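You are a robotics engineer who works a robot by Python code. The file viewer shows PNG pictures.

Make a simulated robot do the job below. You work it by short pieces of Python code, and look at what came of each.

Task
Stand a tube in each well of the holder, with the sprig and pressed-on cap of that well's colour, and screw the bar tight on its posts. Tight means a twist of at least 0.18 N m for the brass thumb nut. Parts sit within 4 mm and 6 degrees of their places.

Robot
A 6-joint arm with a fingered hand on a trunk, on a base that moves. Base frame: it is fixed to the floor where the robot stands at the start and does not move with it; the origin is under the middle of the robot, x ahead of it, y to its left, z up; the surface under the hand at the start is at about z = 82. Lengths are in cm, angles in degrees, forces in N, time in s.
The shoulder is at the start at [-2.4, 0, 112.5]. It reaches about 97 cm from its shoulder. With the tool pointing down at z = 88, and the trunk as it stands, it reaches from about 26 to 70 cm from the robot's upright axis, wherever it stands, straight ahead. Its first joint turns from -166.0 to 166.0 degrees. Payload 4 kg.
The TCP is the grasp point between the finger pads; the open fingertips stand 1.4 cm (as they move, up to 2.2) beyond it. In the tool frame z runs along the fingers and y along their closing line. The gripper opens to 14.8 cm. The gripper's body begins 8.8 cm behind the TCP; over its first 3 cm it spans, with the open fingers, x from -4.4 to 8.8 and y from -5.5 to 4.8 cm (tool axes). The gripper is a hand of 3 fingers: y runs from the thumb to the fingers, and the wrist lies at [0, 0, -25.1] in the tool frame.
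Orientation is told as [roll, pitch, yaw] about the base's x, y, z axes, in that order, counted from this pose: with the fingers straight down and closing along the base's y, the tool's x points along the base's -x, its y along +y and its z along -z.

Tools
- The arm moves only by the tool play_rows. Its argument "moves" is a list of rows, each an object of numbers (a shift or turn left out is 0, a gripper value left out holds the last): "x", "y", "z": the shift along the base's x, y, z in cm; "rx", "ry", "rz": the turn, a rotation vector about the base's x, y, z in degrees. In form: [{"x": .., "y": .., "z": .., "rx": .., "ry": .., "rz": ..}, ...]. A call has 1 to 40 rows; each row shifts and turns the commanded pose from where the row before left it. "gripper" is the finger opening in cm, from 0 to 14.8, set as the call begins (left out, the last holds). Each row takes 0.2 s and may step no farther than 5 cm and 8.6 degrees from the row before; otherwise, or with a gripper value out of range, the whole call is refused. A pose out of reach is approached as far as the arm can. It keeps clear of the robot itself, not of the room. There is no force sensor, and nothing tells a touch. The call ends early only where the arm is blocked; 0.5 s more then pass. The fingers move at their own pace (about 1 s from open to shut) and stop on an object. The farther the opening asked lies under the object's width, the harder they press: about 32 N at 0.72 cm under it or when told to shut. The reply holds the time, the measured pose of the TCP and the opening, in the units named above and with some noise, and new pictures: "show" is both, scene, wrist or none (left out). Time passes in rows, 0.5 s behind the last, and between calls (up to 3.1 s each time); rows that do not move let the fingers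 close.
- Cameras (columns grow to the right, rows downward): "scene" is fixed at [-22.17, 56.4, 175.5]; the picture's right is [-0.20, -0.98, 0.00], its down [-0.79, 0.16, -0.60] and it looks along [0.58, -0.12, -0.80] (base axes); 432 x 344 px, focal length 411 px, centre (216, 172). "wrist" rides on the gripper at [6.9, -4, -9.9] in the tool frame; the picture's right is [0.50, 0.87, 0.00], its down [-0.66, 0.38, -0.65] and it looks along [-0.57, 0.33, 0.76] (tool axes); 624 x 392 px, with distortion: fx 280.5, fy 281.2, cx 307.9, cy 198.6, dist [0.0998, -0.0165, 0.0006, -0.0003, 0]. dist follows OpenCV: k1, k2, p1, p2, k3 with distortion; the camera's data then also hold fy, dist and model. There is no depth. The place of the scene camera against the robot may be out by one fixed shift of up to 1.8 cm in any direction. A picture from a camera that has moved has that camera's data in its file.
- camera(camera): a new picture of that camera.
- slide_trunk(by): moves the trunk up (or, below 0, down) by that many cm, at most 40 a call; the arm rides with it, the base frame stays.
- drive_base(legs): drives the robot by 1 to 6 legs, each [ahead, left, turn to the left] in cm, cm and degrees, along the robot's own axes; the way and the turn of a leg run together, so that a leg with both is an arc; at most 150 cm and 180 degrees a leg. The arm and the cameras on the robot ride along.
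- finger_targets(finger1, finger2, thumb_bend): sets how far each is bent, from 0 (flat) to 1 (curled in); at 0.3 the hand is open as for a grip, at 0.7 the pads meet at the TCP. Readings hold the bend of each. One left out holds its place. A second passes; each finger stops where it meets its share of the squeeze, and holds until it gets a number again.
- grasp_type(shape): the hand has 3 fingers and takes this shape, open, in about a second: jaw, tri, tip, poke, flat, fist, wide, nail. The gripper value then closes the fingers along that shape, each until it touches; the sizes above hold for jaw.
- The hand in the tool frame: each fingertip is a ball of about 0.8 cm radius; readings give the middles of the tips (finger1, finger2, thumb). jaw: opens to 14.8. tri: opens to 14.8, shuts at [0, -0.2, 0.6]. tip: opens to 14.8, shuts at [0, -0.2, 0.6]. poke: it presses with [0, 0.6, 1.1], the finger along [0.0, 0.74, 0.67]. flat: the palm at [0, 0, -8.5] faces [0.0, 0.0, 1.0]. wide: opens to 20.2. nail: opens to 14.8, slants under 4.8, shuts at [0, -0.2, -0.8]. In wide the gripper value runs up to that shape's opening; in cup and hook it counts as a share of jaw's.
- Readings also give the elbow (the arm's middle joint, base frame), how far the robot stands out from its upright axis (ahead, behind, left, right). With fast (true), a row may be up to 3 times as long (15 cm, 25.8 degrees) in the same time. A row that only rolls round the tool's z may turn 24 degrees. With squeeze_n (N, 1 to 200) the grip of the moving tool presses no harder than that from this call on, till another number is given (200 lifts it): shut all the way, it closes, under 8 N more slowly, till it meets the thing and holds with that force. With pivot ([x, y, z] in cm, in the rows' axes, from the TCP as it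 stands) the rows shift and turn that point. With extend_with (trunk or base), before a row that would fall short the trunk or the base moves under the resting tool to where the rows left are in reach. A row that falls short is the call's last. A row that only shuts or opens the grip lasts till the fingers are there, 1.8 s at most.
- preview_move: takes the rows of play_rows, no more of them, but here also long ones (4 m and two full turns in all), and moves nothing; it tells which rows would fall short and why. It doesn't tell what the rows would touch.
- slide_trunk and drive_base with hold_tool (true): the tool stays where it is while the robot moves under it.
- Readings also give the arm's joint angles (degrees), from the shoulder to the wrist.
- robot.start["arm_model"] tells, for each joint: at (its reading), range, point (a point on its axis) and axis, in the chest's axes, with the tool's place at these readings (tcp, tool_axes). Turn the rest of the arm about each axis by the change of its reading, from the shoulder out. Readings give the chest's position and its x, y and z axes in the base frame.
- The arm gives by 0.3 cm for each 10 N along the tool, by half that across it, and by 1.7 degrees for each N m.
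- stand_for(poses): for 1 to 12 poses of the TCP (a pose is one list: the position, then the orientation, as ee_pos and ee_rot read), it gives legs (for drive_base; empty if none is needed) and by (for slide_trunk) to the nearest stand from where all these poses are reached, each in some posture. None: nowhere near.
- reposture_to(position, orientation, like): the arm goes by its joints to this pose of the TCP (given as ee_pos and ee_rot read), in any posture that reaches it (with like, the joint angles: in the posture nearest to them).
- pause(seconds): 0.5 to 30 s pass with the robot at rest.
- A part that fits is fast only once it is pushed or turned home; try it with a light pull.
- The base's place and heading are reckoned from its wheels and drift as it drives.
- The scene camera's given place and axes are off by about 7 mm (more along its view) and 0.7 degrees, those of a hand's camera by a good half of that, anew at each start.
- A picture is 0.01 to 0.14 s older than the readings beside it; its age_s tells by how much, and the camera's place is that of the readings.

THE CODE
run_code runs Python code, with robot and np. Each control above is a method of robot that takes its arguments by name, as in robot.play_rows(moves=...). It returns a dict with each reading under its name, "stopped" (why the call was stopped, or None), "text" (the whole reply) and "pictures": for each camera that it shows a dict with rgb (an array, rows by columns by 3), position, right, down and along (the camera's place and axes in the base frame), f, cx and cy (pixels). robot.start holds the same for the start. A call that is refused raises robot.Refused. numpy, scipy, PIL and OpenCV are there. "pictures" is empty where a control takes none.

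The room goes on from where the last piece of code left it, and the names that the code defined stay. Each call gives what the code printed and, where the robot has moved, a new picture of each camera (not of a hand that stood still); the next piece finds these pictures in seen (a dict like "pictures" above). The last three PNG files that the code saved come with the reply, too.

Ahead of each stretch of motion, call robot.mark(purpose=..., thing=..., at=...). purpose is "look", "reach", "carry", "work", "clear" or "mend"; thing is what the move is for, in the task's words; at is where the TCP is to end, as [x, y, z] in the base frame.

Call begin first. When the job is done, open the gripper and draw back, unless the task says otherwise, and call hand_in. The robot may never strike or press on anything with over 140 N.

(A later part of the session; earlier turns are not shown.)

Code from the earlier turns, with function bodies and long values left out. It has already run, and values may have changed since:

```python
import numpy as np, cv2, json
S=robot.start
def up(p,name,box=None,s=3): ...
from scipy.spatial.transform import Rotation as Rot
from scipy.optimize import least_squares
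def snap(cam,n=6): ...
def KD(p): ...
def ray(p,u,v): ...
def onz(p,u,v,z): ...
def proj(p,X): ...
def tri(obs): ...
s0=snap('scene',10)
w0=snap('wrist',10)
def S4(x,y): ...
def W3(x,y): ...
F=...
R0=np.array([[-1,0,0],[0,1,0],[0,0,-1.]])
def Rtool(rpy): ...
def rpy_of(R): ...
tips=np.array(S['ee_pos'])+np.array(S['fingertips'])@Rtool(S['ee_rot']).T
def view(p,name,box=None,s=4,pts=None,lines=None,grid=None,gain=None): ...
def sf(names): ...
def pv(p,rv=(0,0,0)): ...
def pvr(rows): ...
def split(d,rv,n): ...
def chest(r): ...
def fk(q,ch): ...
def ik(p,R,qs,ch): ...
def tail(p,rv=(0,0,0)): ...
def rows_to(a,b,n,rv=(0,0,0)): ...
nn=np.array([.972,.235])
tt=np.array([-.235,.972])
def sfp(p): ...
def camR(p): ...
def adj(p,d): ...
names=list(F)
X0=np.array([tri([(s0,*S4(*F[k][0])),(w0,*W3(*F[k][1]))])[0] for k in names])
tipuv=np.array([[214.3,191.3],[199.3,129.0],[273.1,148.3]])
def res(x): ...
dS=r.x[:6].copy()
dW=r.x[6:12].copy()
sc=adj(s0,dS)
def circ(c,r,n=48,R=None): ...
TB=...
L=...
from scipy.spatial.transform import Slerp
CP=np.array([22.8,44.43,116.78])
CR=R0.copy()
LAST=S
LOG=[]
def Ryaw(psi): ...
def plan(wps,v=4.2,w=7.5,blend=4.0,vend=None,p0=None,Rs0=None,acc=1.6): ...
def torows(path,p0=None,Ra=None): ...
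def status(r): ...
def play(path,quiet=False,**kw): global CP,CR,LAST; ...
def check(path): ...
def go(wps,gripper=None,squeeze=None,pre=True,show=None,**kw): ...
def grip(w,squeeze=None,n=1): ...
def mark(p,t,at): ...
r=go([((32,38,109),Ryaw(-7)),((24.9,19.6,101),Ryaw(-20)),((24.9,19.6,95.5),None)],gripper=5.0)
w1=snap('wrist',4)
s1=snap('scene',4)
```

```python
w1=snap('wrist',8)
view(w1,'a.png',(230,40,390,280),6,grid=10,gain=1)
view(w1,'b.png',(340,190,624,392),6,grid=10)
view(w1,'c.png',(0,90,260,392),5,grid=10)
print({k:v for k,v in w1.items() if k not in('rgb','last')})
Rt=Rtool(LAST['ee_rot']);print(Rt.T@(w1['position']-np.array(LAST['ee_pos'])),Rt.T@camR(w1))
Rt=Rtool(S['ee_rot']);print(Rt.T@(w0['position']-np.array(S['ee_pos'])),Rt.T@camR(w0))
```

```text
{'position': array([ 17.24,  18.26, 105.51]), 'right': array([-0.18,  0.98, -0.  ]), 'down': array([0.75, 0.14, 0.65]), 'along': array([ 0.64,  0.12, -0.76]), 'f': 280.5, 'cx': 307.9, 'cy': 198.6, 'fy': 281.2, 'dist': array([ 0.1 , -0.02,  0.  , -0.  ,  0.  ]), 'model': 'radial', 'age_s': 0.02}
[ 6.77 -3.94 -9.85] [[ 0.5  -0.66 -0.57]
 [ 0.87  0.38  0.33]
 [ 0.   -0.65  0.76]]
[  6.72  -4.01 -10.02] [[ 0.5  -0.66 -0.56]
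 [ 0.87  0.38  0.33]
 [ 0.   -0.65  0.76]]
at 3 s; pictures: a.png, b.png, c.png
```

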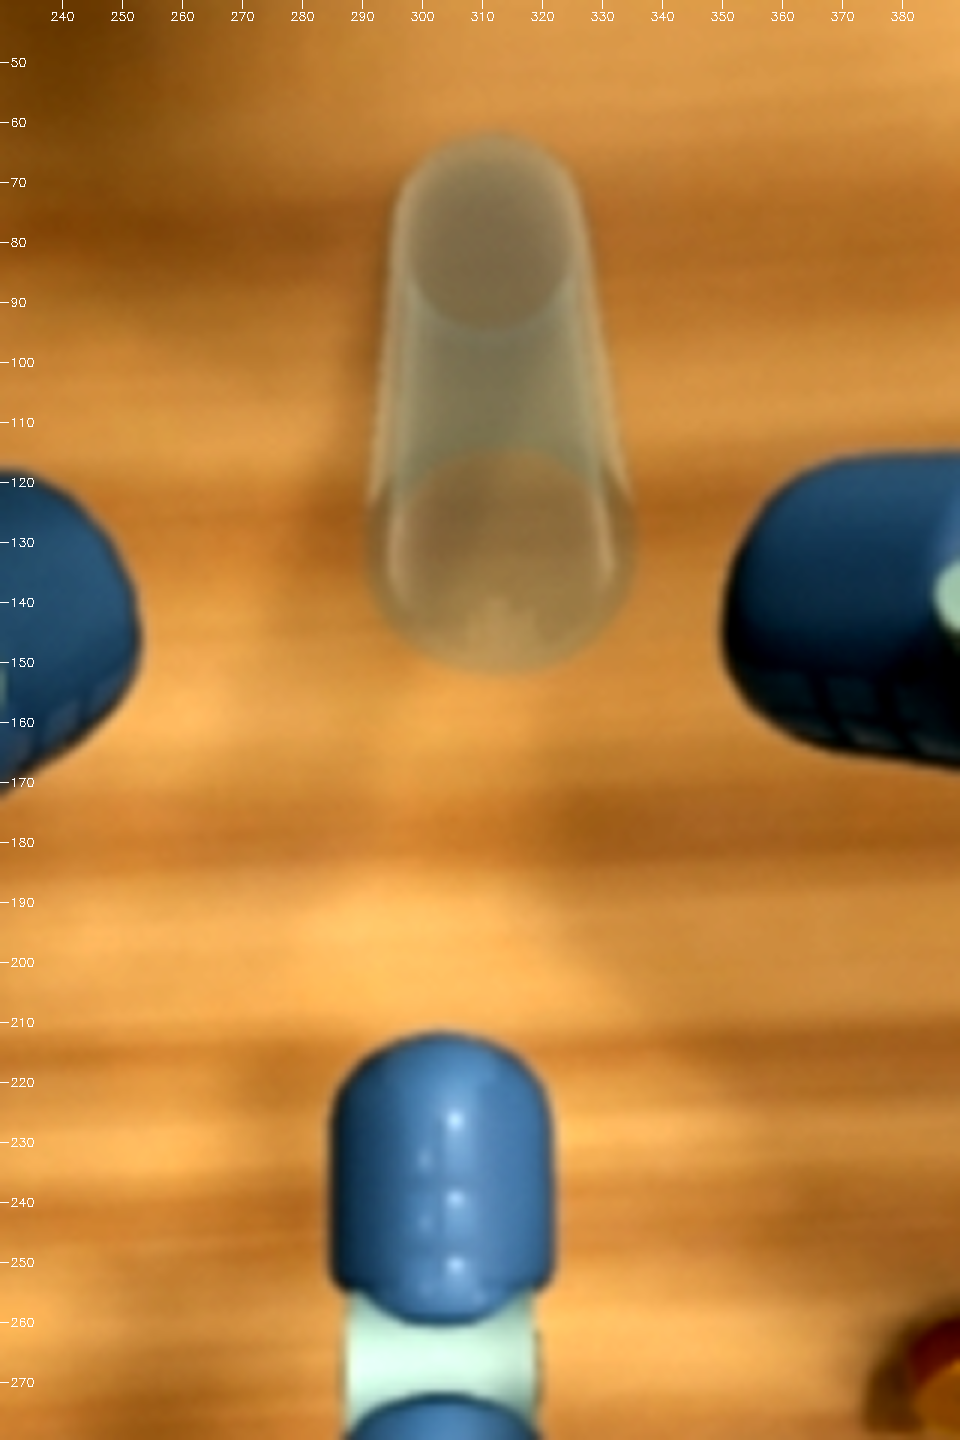

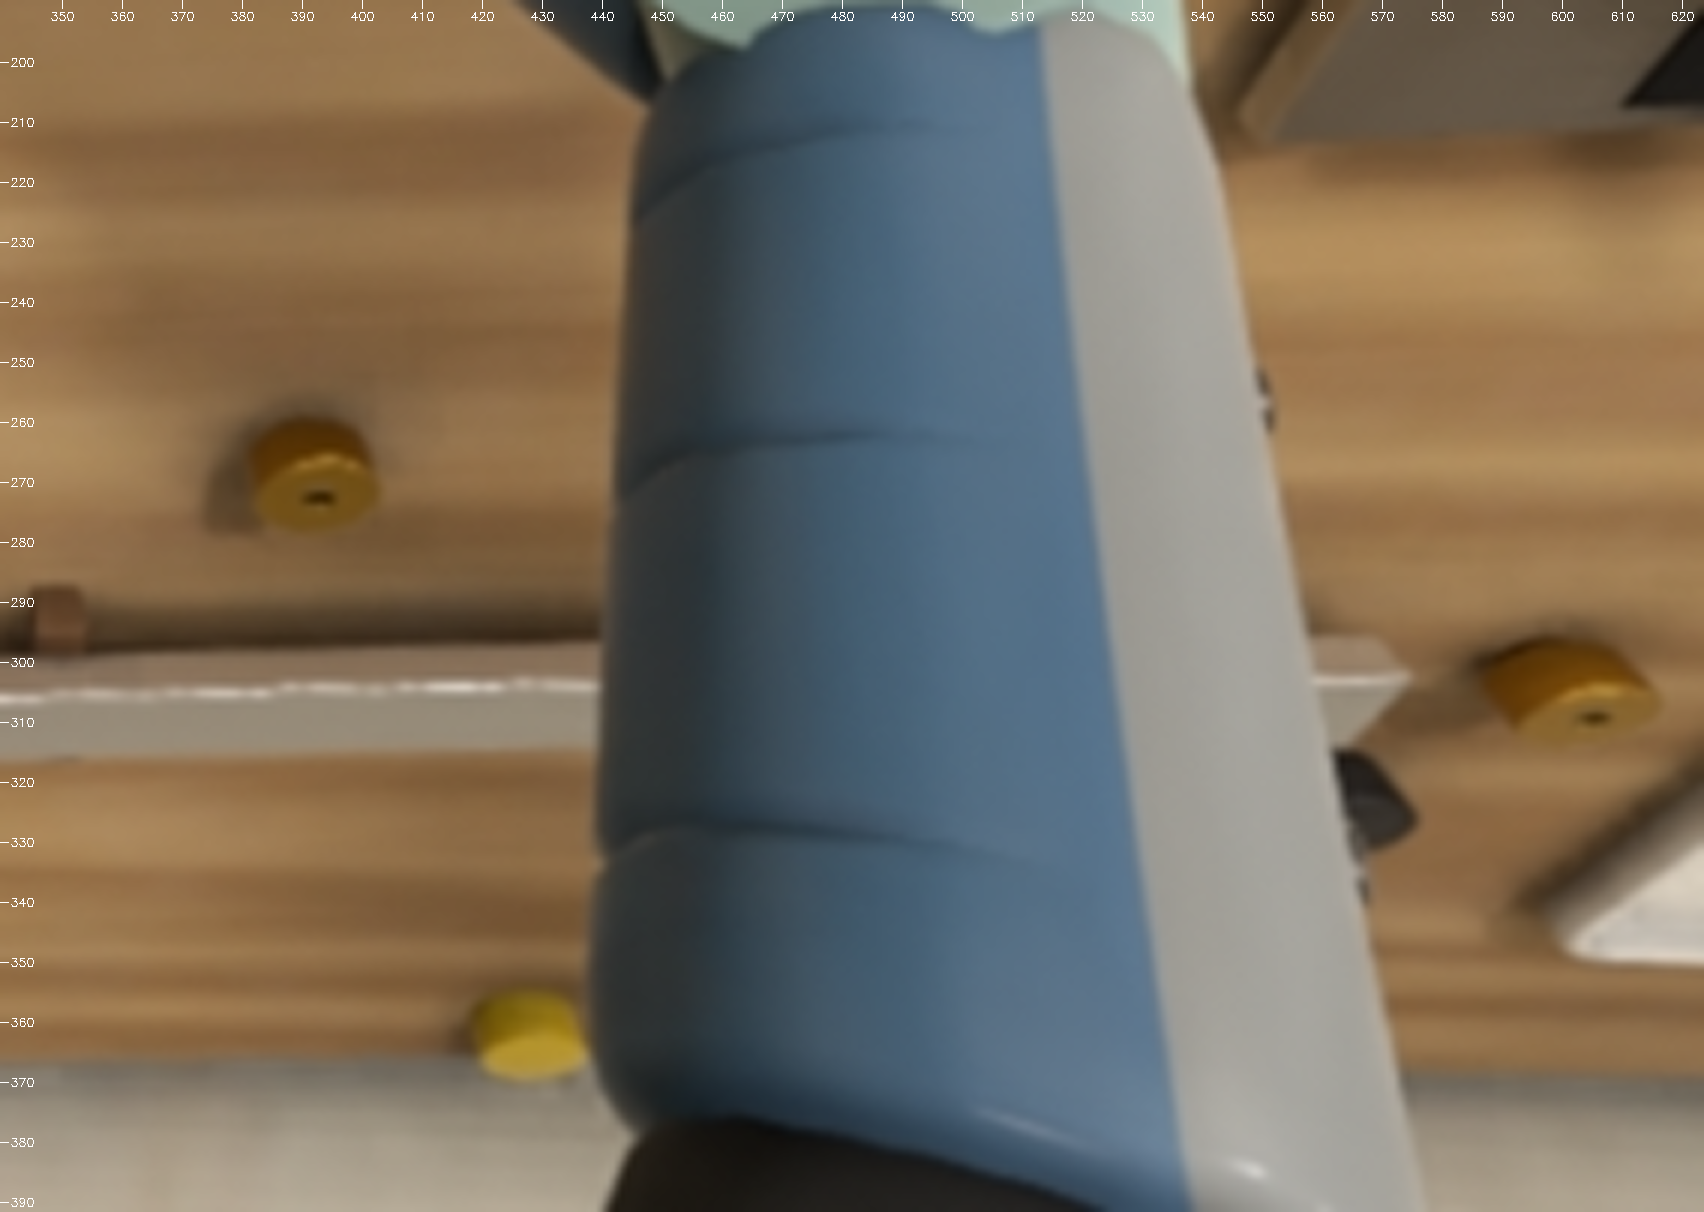

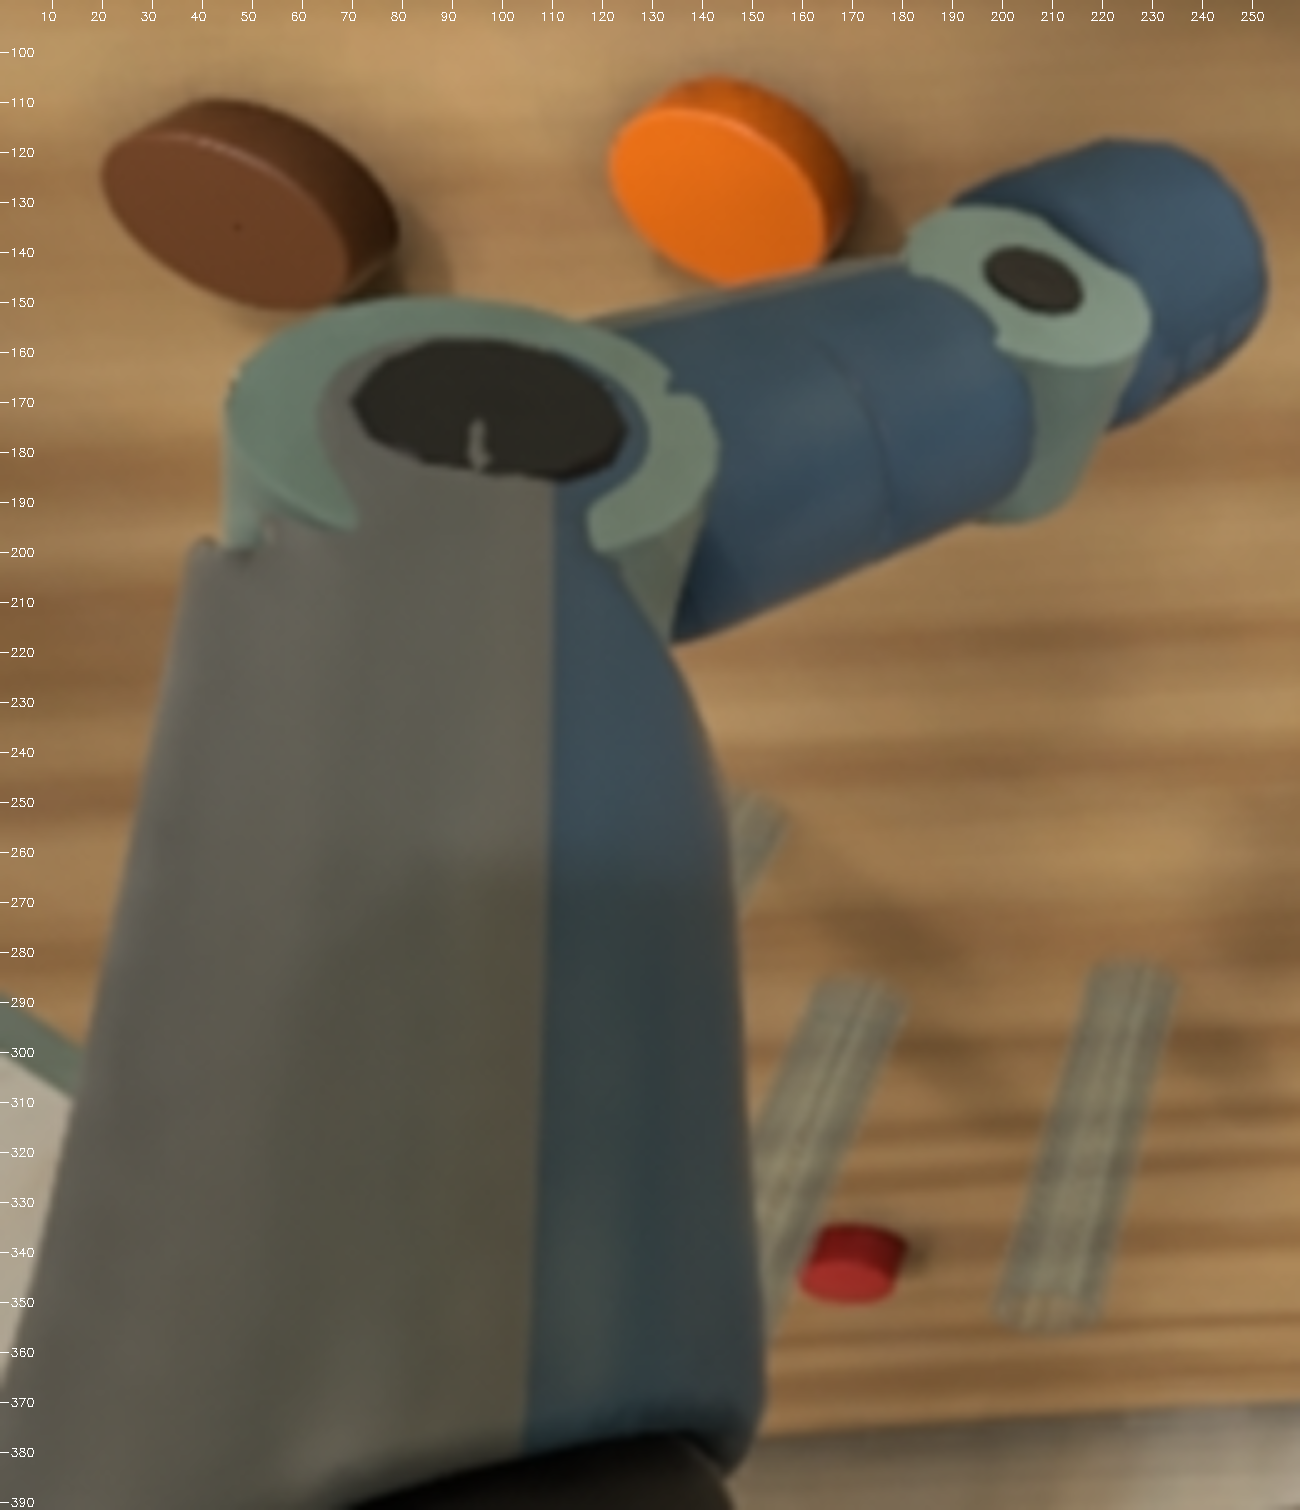

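```python
from scipy.ndimage import map_coordinates,gaussian_filter
def rays(p,uv):
    K,D=KD(p)
    x=cv2.undistortPointsIter(np.array(uv,float).reshape(-1,1,2),K,D,None,None,(3,30,1e-9))[:,0]
    d=np.c_[x,np.ones(len(x))]@camR(p).T
    return d/np.linalg.norm(d,axis=1)[:,None]
def onzs(p,uv,z):
    d=rays(p,uv);o=np.array(p['position']);return o+d*((z-o[2])/d[:,2])[:,None]
def edges(ch,uv,nrm,rng=4,sign=0):
    """ch: HxW or HxWx3 float; search along nrm; returns pts,strength"""
    t=np.arange(-rng-1,rng+1.01,.25);Q=uv[:,None,:]+t[None,:,None]*nrm[:,None,:]
    chs=[ch] if ch.ndim==2 else [ch[...,k] for k in range(ch.shape[2])]
    g=[np.gradient(map_coordinates(c,[Q[...,1],Q[...,0]],order=3,mode='nearest'),.25,axis=1) for c in chs]
    G=sign*g[0] if sign else np.sqrt(sum(x*x for x in g))
    G=gaussian_filter(G,(0,1.5));G[:,:4]=-1e9;G[:,-4:]=-1e9
    k=G.argmax(1);i=np.arange(len(k));a,b,c=G[i,k-1],G[i,k],G[i,k+1]
    ok=(a>-1e8)&(c>-1e8)
    dt=np.where(ok,.5*(a-c)/np.minimum(a-2*b+c,-1e-9),0)*.25
    return uv+(t[k]+dt)[:,None]*nrm,np.where(ok,b,0)
def blueness(p):
    a=p['rgb'].astype(float)+5
    return gaussian_filter(np.log(a[...,2]/a[...,0]),.7)
def axes_of(u):
    u=u/np.linalg.norm(u);e1=np.cross([0,1,0],u);e1/=np.linalg.norm(e1);return np.stack([e1,np.cross(u,e1),u],1)
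def cyl_outline(p,c,u,r,h,n=72):
    Rr=axes_of(np.array(u,float));A=proj(p,np.r_[circ(c,r,n,Rr),circ(c+Rr[:,2]*h,r,n,Rr)])
    return A[cv2.convexHull(A.astype(np.float32),returnPoints=False)[:,0]]
def resample(H,step=2.):
    H=np.r_[H,H[:1]];s=np.r_[0,np.cumsum(np.linalg.norm(np.diff(H,axis=0),axis=1))]
    g=np.arange(0,s[-1],step);Q=np.c_[np.interp(g,s,H[:,0]),np.interp(g,s,H[:,1])]
    T=np.roll(Q,-1,0)-np.roll(Q,1,0);N=np.c_[T[:,1],-T[:,0]];N/=np.linalg.norm(N,axis=1)[:,None]
    if ((Q-Q.mean(0))*N).sum()<0:N=-N
    return Q,N
def cyl_res(p,uv,c,u,r,h):
    """signed distance (px) of the pixel's ray from the cylinder's outline"""
    Rr=axes_of(np.array(u,float));o=(np.array(p['position'])-c)@Rr;d=rays(p,uv)@Rr
    t0=(0-o[2])/d[:,2];t1=(h-o[2])/d[:,2];lo=np.minimum(t0,t1);hi=np.maximum(t0,t1)
    ts=-(o[0]*d[:,0]+o[1]*d[:,1])/(d[:,0]**2+d[:,1]**2);t=np.clip(ts,lo,hi)
    X=o+d*t[:,None];rho=np.hypot(X[:,0],X[:,1]);nr=X[:,:2]/rho[:,None]
    dr=(nr*d[:,:2]).sum(1)
    k=np.abs(d[:,2])/np.sqrt(d[:,2]**2+dr**2)
    return (rho-r)*k/t*p['f']
def fit_cyl(p,c,r,h,u=(0,0,1),free='xy',ch=None,sign=-1,mask=None,rngs=(8,4,2.5),thr=.004,prior=None):
    ch=blueness(p) if ch is None else ch
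    x=np.r_[c,u[0]/u[2],u[1]/u[2],r,h].astype(float);idx=['xyzabrh'.index(k) for k in free]
    for rng in rngs:
        Q,N=resample(cyl_outline(p,x[:3],[x[3],x[4],1],x[5],x[6]),1.5)
        E,st=edges(ch,Q,N,rng,sign);ok=st>thr
        if mask is not None: ok&=mask(Q)
        E=E[ok]
        def f(y):
            z=x.copy();z[idx]=y
            rr=cyl_res(p,E,z[:3],[z[3],z[4],1],z[5],z[6])
            return rr if prior is None else np.r_[rr,prior(z)]
        s=least_squares(f,x[idx],loss='soft_l1',f_scale=.4,x_scale=.1);x[idx]=s.x
    return x,E,np.median(np.abs(s.fun))
OBS={'w0':{k:W3(*F[k][1]) for k in F},'s0':{k:S4(*F[k][0]) for k in F},
 'w1':{'nut2':(392.8,272.6),'nut1':(605.2,309.3),'ycap':(428.3,366),'rcap':(168.7,346),'ocap':(143.3,129),'bcap':(45.3,133.7)}}
OBS['s0'].update({'rcap':(313,85.3),'ocap':(353.6,188.2),'bcap':(375.8,178.5)})
VW={'w0':w0,'w1':w1,'s0':s0}
def ba(extra=None,verbose=True):
    global dS,dW,PTS,sc
    nm=sorted({k for o in OBS.values() for k in o if sum(k in q for q in OBS.values())>1})
    X0=np.array([tri([(adj(VW[v],dS if v[0]=='s' else dW),*o[k]) for v,o in OBS.items() if k in o])[0] for k in nm])
    def res(x):
        X=dict(zip(nm,x[12:].reshape(-1,3)));r=[]
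        for v,o in OBS.items():
            a=adj(VW[v],x[:6] if v[0]=='s' else x[6:12]);ks=[k for k in o if k in X]
            r.append((proj(a,[X[k] for k in ks])-np.array([o[k] for k in ks])).ravel()/.5)
        r+=[(proj(adj(s0,x[:6]),tips)-tipuv).ravel()/2,x[:3]/1.2,x[3:6]/.5,(x[6:9]-[.3,0.1,0])/[.05,.2,.25],x[9:12]/.3]
        for grp in(['wblack','wbrown','wred','worange','wyellow'],['nut1','nut2'],['ycap','kcap','rcap','ocap','bcap']):
            z=np.array([X[k][2] for k in grp]);r.append((z-z.mean())/.03)
        return np.concatenate(r)
    s=least_squares(res,np.r_[dS,dW,X0.ravel()]);dS,dW=s.x[:6].copy(),s.x[6:12].copy();PTS=dict(zip(nm,s.x[12:].reshape(-1,3)));sc=adj(s0,dS)
    print(s.cost,dS,dW)
    for k in nm:print(k,PTS[k])
ba()
a=adj(w1,dW)
x,E,m=fit_cyl(a,[24.9,20.3,82],1.25,8.1,free='xyrh');print(x,m)
x,E,m=fit_cyl(a,[24.9,20.3,82],1.25,8.1,free='xyzrh');print(x,m)
view(a,'a.png',(260,40,370,170),8,pts=E,lines=[proj(a,circ(x[:3]+[0,0,z],x[5])) for z in(0,x[6])],gain=1)
```

```text
4.216705916023946 [-0.34  0.81  0.53 -0.2   0.42 -0.47] [ 0.31  0.12  0.05  0.12 -0.07  0.31]
barhole [47.   56.03 85.76]
bcap [32.01  0.44 84.44]
kcap [52.95 62.47 84.43]
nut1 [46.91 63.24 84.65]
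nut2 [45.01 34.19 84.65]
ocap [30.16  7.63 84.44]
platecorner [22.64 43.14 83.81]
posttop [27.23 46.26 95.26]
rcap [70.52  4.58 84.43]
wblack [26.18 50.57 87.11]
wbrown [25.05 55.01 87.11]
worange [22.79 63.92 87.11]
wred [23.91 59.48 87.11]
wyellow [21.68 68.36 87.11]
ycap [71.11 50.61 84.44]
[24.77 20.21 82.    0.    0.    1.31  8.75] 0.12050153339679395
[ 18.85  18.92 100.68   0.     0.     0.27   1.81] 0.12050156161766201
at 3 s; pictures: a.png
```

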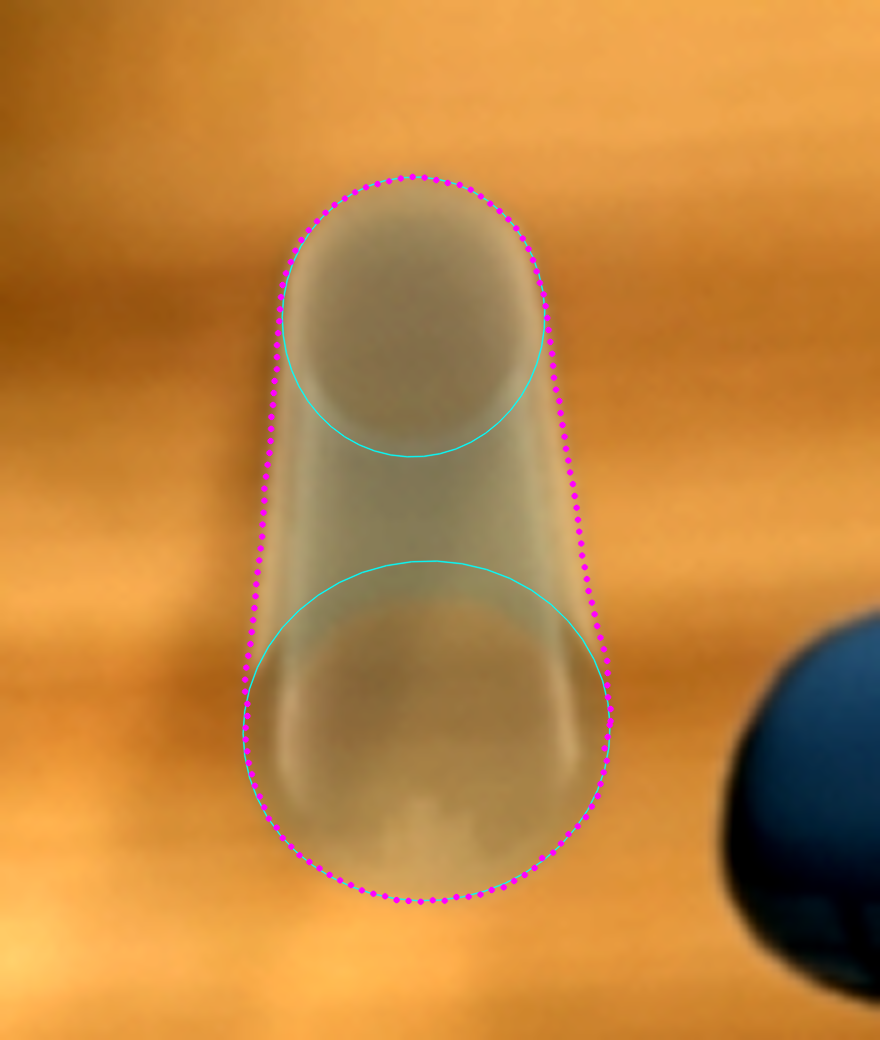

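```python
x,E,m=fit_cyl(a,[24.45,20.14,83.05],1.25,8.4,free='xyrh');print(x,m)
PSI=-45.7
mark('reach','tube for the black well',[x[0],x[1],90.5])
r=go([((x[0],x[1]-.04,93.5),Ryaw(-38)),((x[0],x[1]-.04,90.45),Ryaw(PSI))],blend=1.5)
w2=snap('wrist',8);a2=adj(w2,dW)
def toolcam(p,r):
    Rt=Rtool(r['ee_rot']);print('cam in measured tool',Rt.T@(p['position']-np.array(r['ee_pos'])),'in cmd',CR.T@(p['position']-CP))
    print(np.round(CR.T@camR(p),4).tolist())
toolcam(w2,LAST);print(LAST['fingertips'])
view(a2,'a.png',(180,40,440,290),5,lines=[proj(a2,circ(x[:3]+[0,0,z],x[5])) for z in(0,x[6])],gain=1,grid=10)
view(a2,'b.png',None,3,grid=20)
```

```text
[24.43 20.14 83.05  0.    0.    1.26  8.36] 0.1204943923909867
t 4.6 ee [24.44 20.11 90.47] [0.2, 0.0, -46.0] err [0.01 0.01 0.02] [ 0.14 -0.14 -0.3 ] w 4.95 stop None
cam in measured tool [ 6.84 -3.78 -9.95] in cmd [ 6.87 -3.77 -9.96]
[[0.4976, -0.6555, -0.5682], [0.8675, 0.3752, 0.3268], [-0.001, -0.6555, 0.7553]]
[[2.97, 1.59, 0.61], [-2.89, 1.59, 0.58], [0.02, -3.29, 0.67]]
at 5 s; pictures: scene, wrist, a.png, b.png
```

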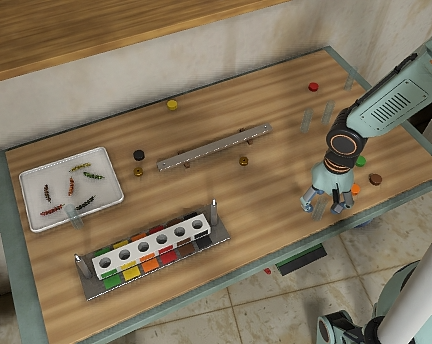

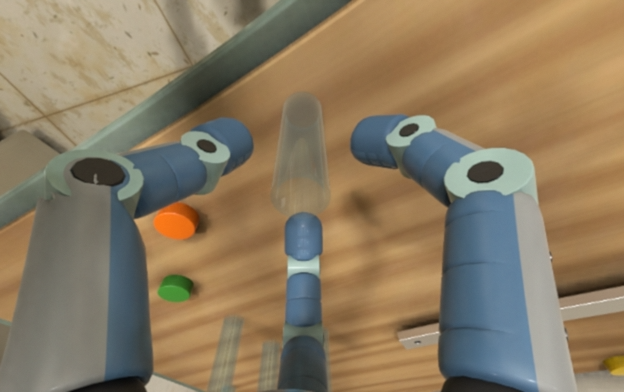

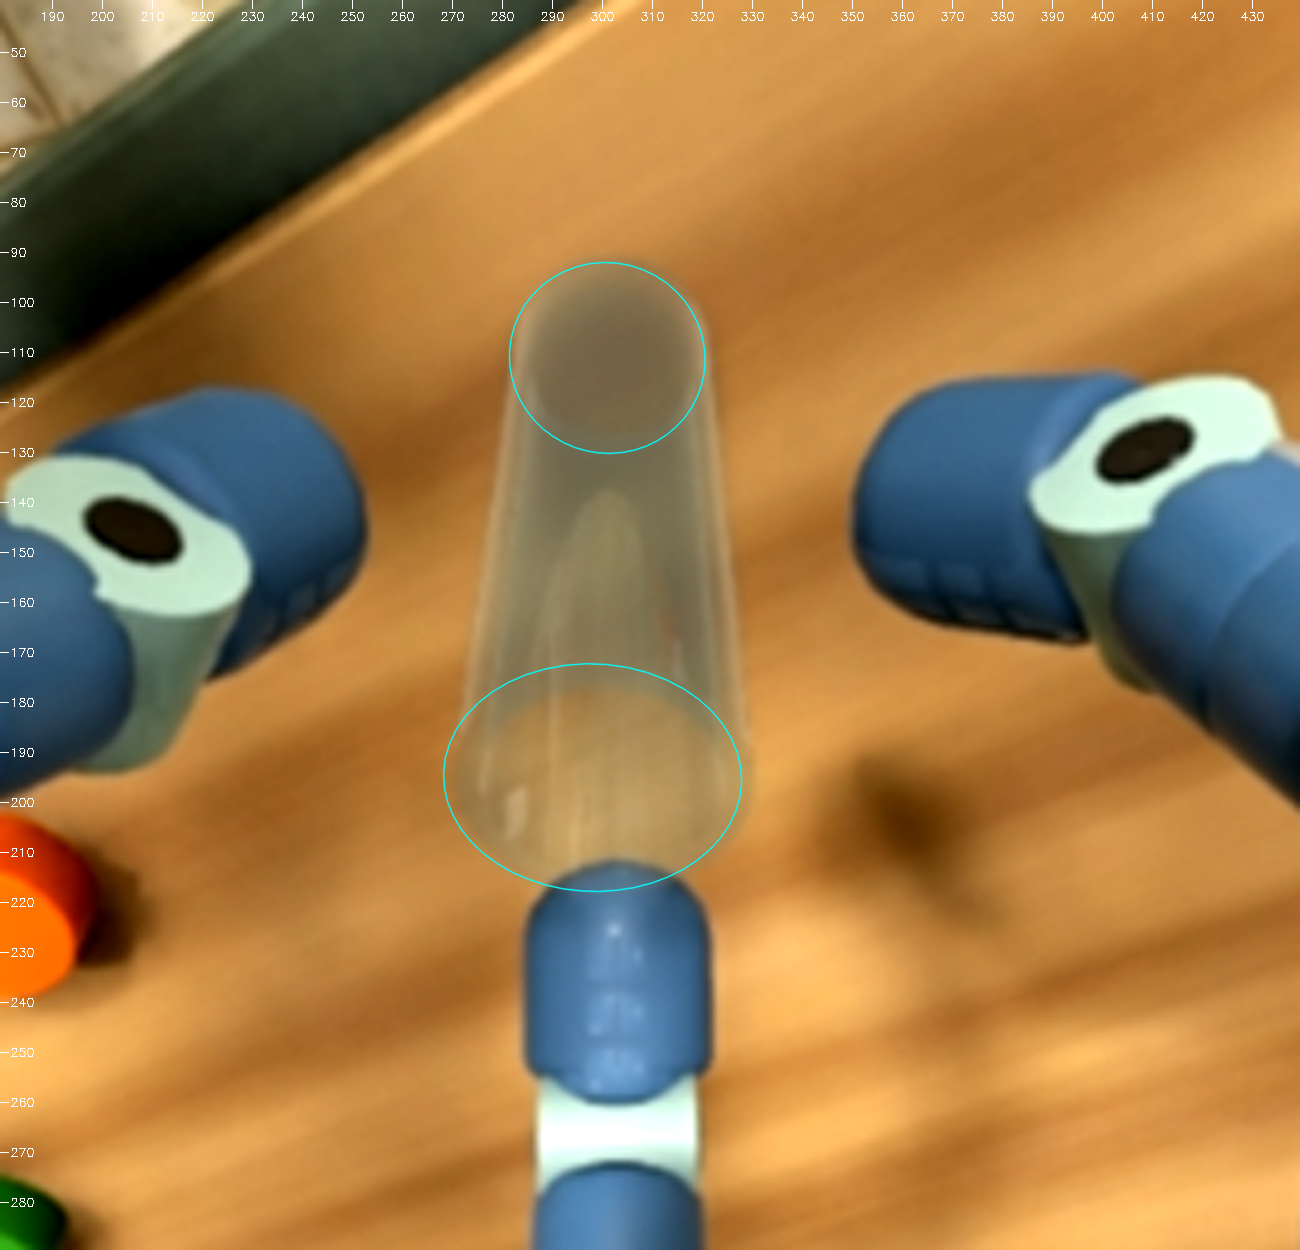

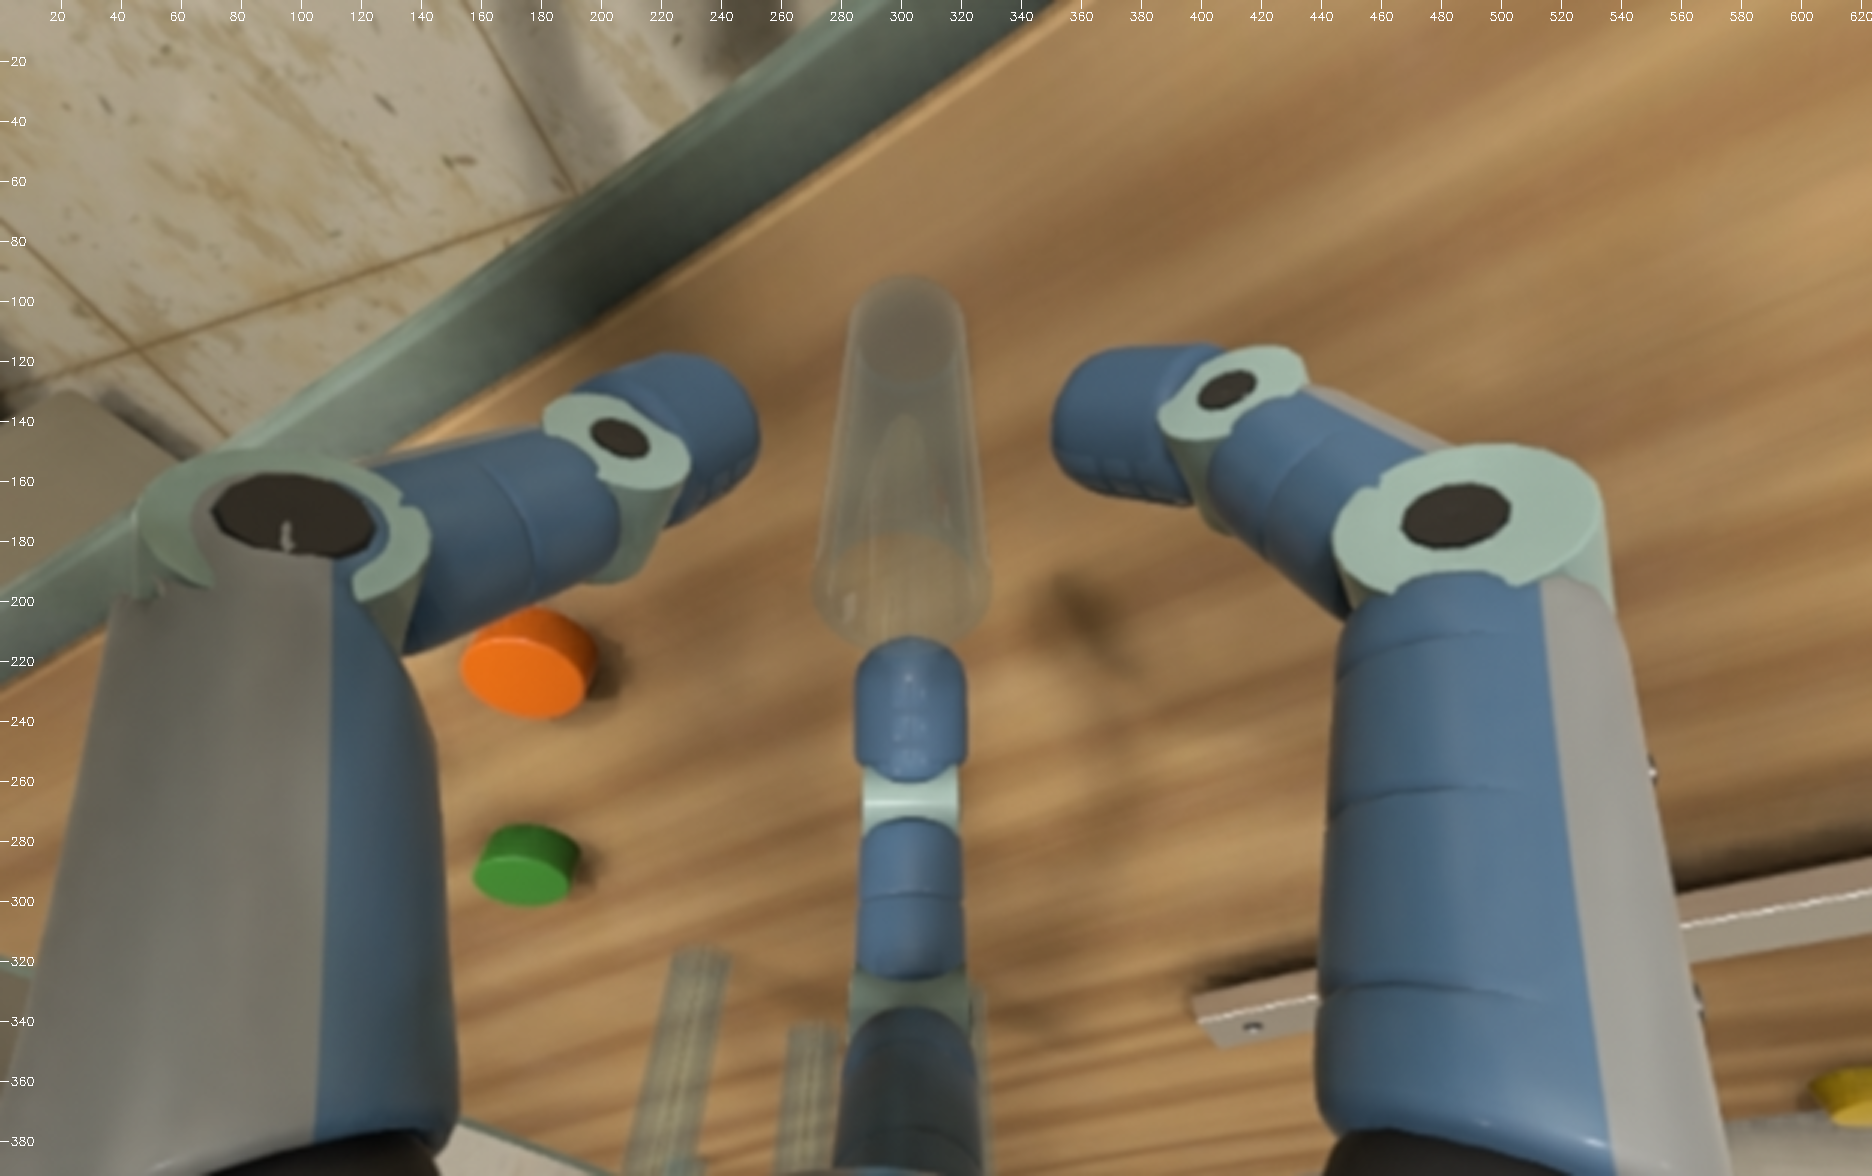

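```python
maskF=lambda Q:~((Q[:,1]>207)&(np.abs(Q[:,0]-303)<24))
x2,E,m=fit_cyl(a2,x[:3],1.26,8.36,free='xyrh',mask=maskF);print(x2,m)
r=grip(0,squeeze=10);print(r['fingertips'],r['bend'])
w3=snap('wrist',8);a3=adj(w3,dW);toolcam(w3,LAST)
view(a3,'a.png',(180,40,440,290),5,lines=[proj(a2,circ(x2[:3]+[0,0,z],x2[5])) for z in(0,x2[6])],gain=1,grid=10)
```

```text
[24.43 20.21 83.05  0.    0.    1.27  8.38] 0.13234533163775267
t 6.3 ee [24.42 20.11 90.48] [0.3, 0.1, -45.8] err [-0.01  0.01  0.03] [ 0.28 -0.15 -0.1 ] w 1.94 stop None
[[1.54, 0.99, 0.64], [-1.41, 0.88, 0.62], [0.05, -1.69, 0.63]] [0.64, 0.66, 0.65]
cam in measured tool [ 6.86 -3.76 -9.95] in cmd [ 6.87 -3.79 -9.97]
[[0.4989, -0.6548, -0.5679], [0.8668, 0.3756, 0.3283], [-0.0017, -0.6559, 0.7549]]
at 6 s; pictures: scene, wrist, a.png
```

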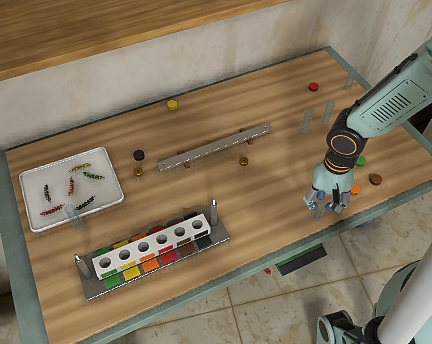

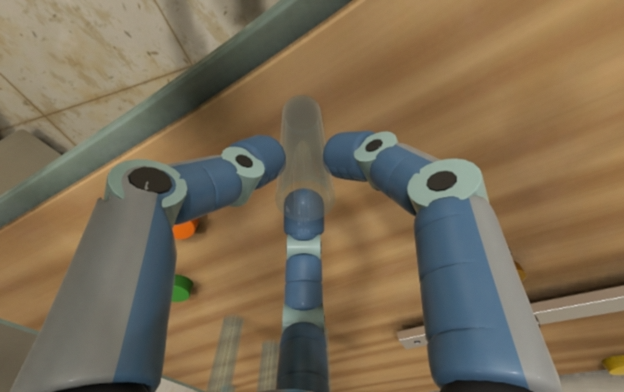

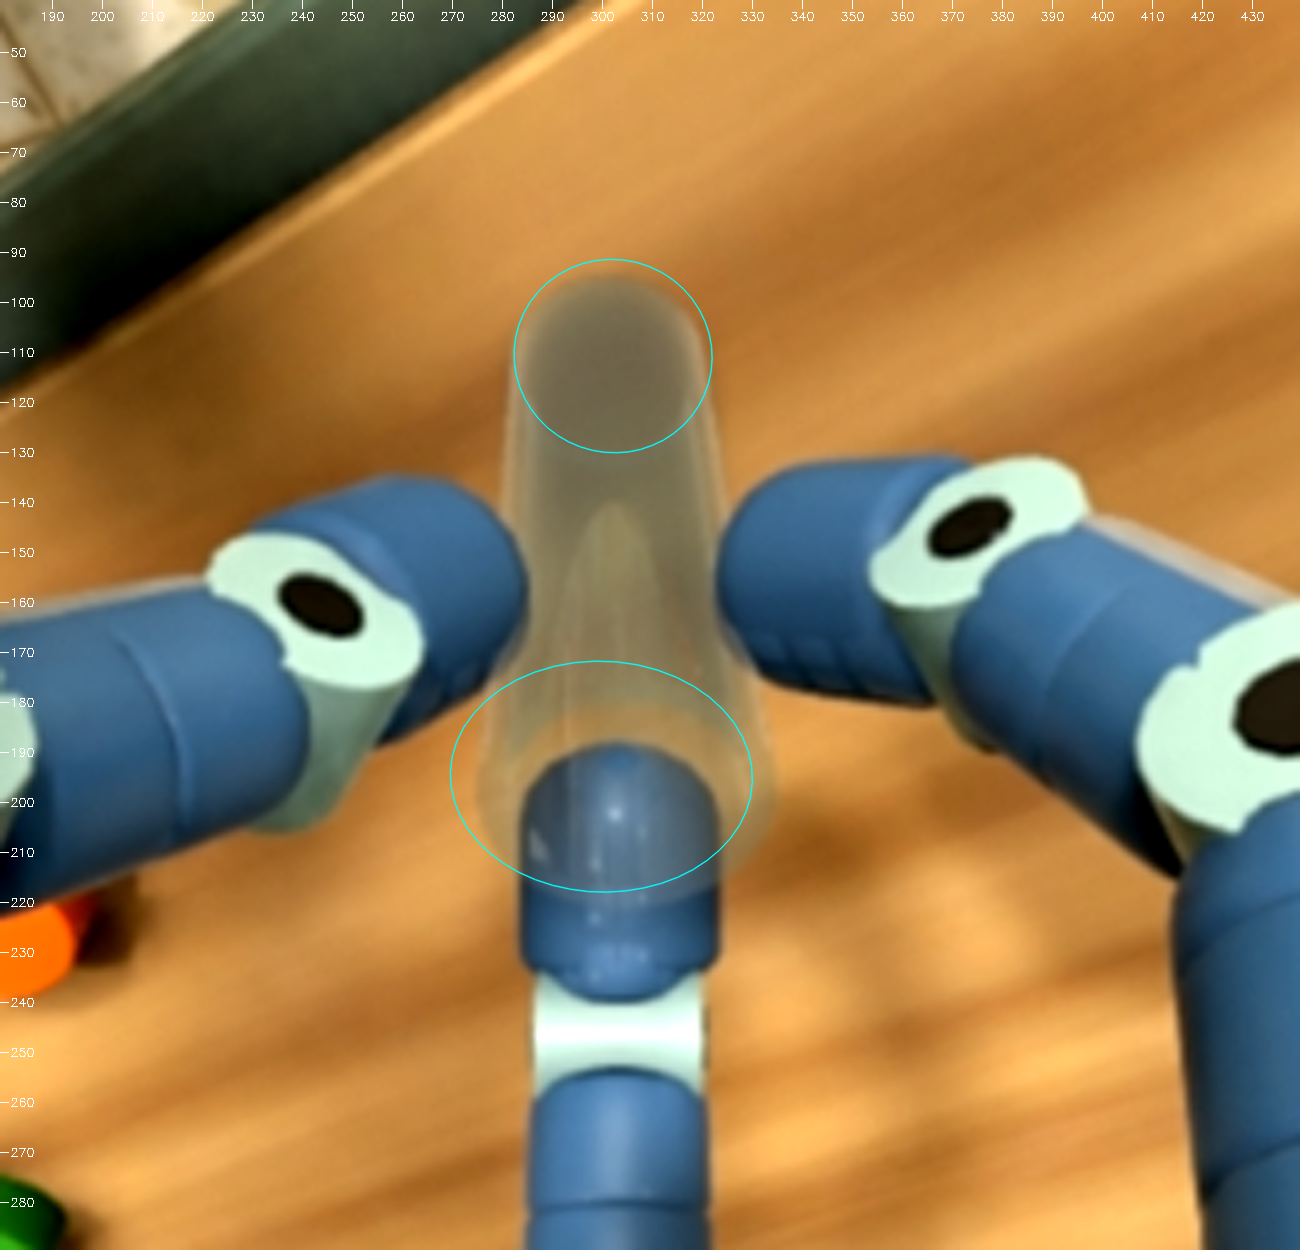

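```python
mark('carry','tube into the black well',[26.18,50.57,91.3])
r=go([((24.4,20.1,94.5),None),((23.5,30,98.5),None),((22,46,98.5),None),((26.18,50.57,97.6),None),((26.18,50.57,96.2),None)],blend=[2,5,4,1])
w4=snap('wrist',8);a4=adj(w4,dW);toolcam(w4,LAST);print(r['fingertips'])
WN=['wblack','wbrown','wred','worange','wyellow']
view(a4,'a.png',(200,0,520,250),5,lines=[proj(a4,circ(PTS[k],1.3)) for k in WN],grid=10)
view(a4,'b.png',None,3,grid=20)
```

```text
t 9.2 ee [26.15 50.55 96.32] [0.2, 0.0, -45.8] err [-0.03 -0.02  0.12] [ 0.14 -0.14 -0.1 ] w 1.94 stop None
cam in measured tool [ 6.77 -4.03 -9.7 ] in cmd [ 6.78 -4.09 -9.81]
[[0.4979, -0.6555, -0.5677], [0.8672, 0.3761, 0.3263], [-0.0004, -0.6548, 0.7558]]
[[1.62, 0.89, 0.57], [-1.36, 0.78, 0.41], [-0.03, -1.79, 0.55]]
at 9 s; pictures: scene, wrist, a.png, b.png
```

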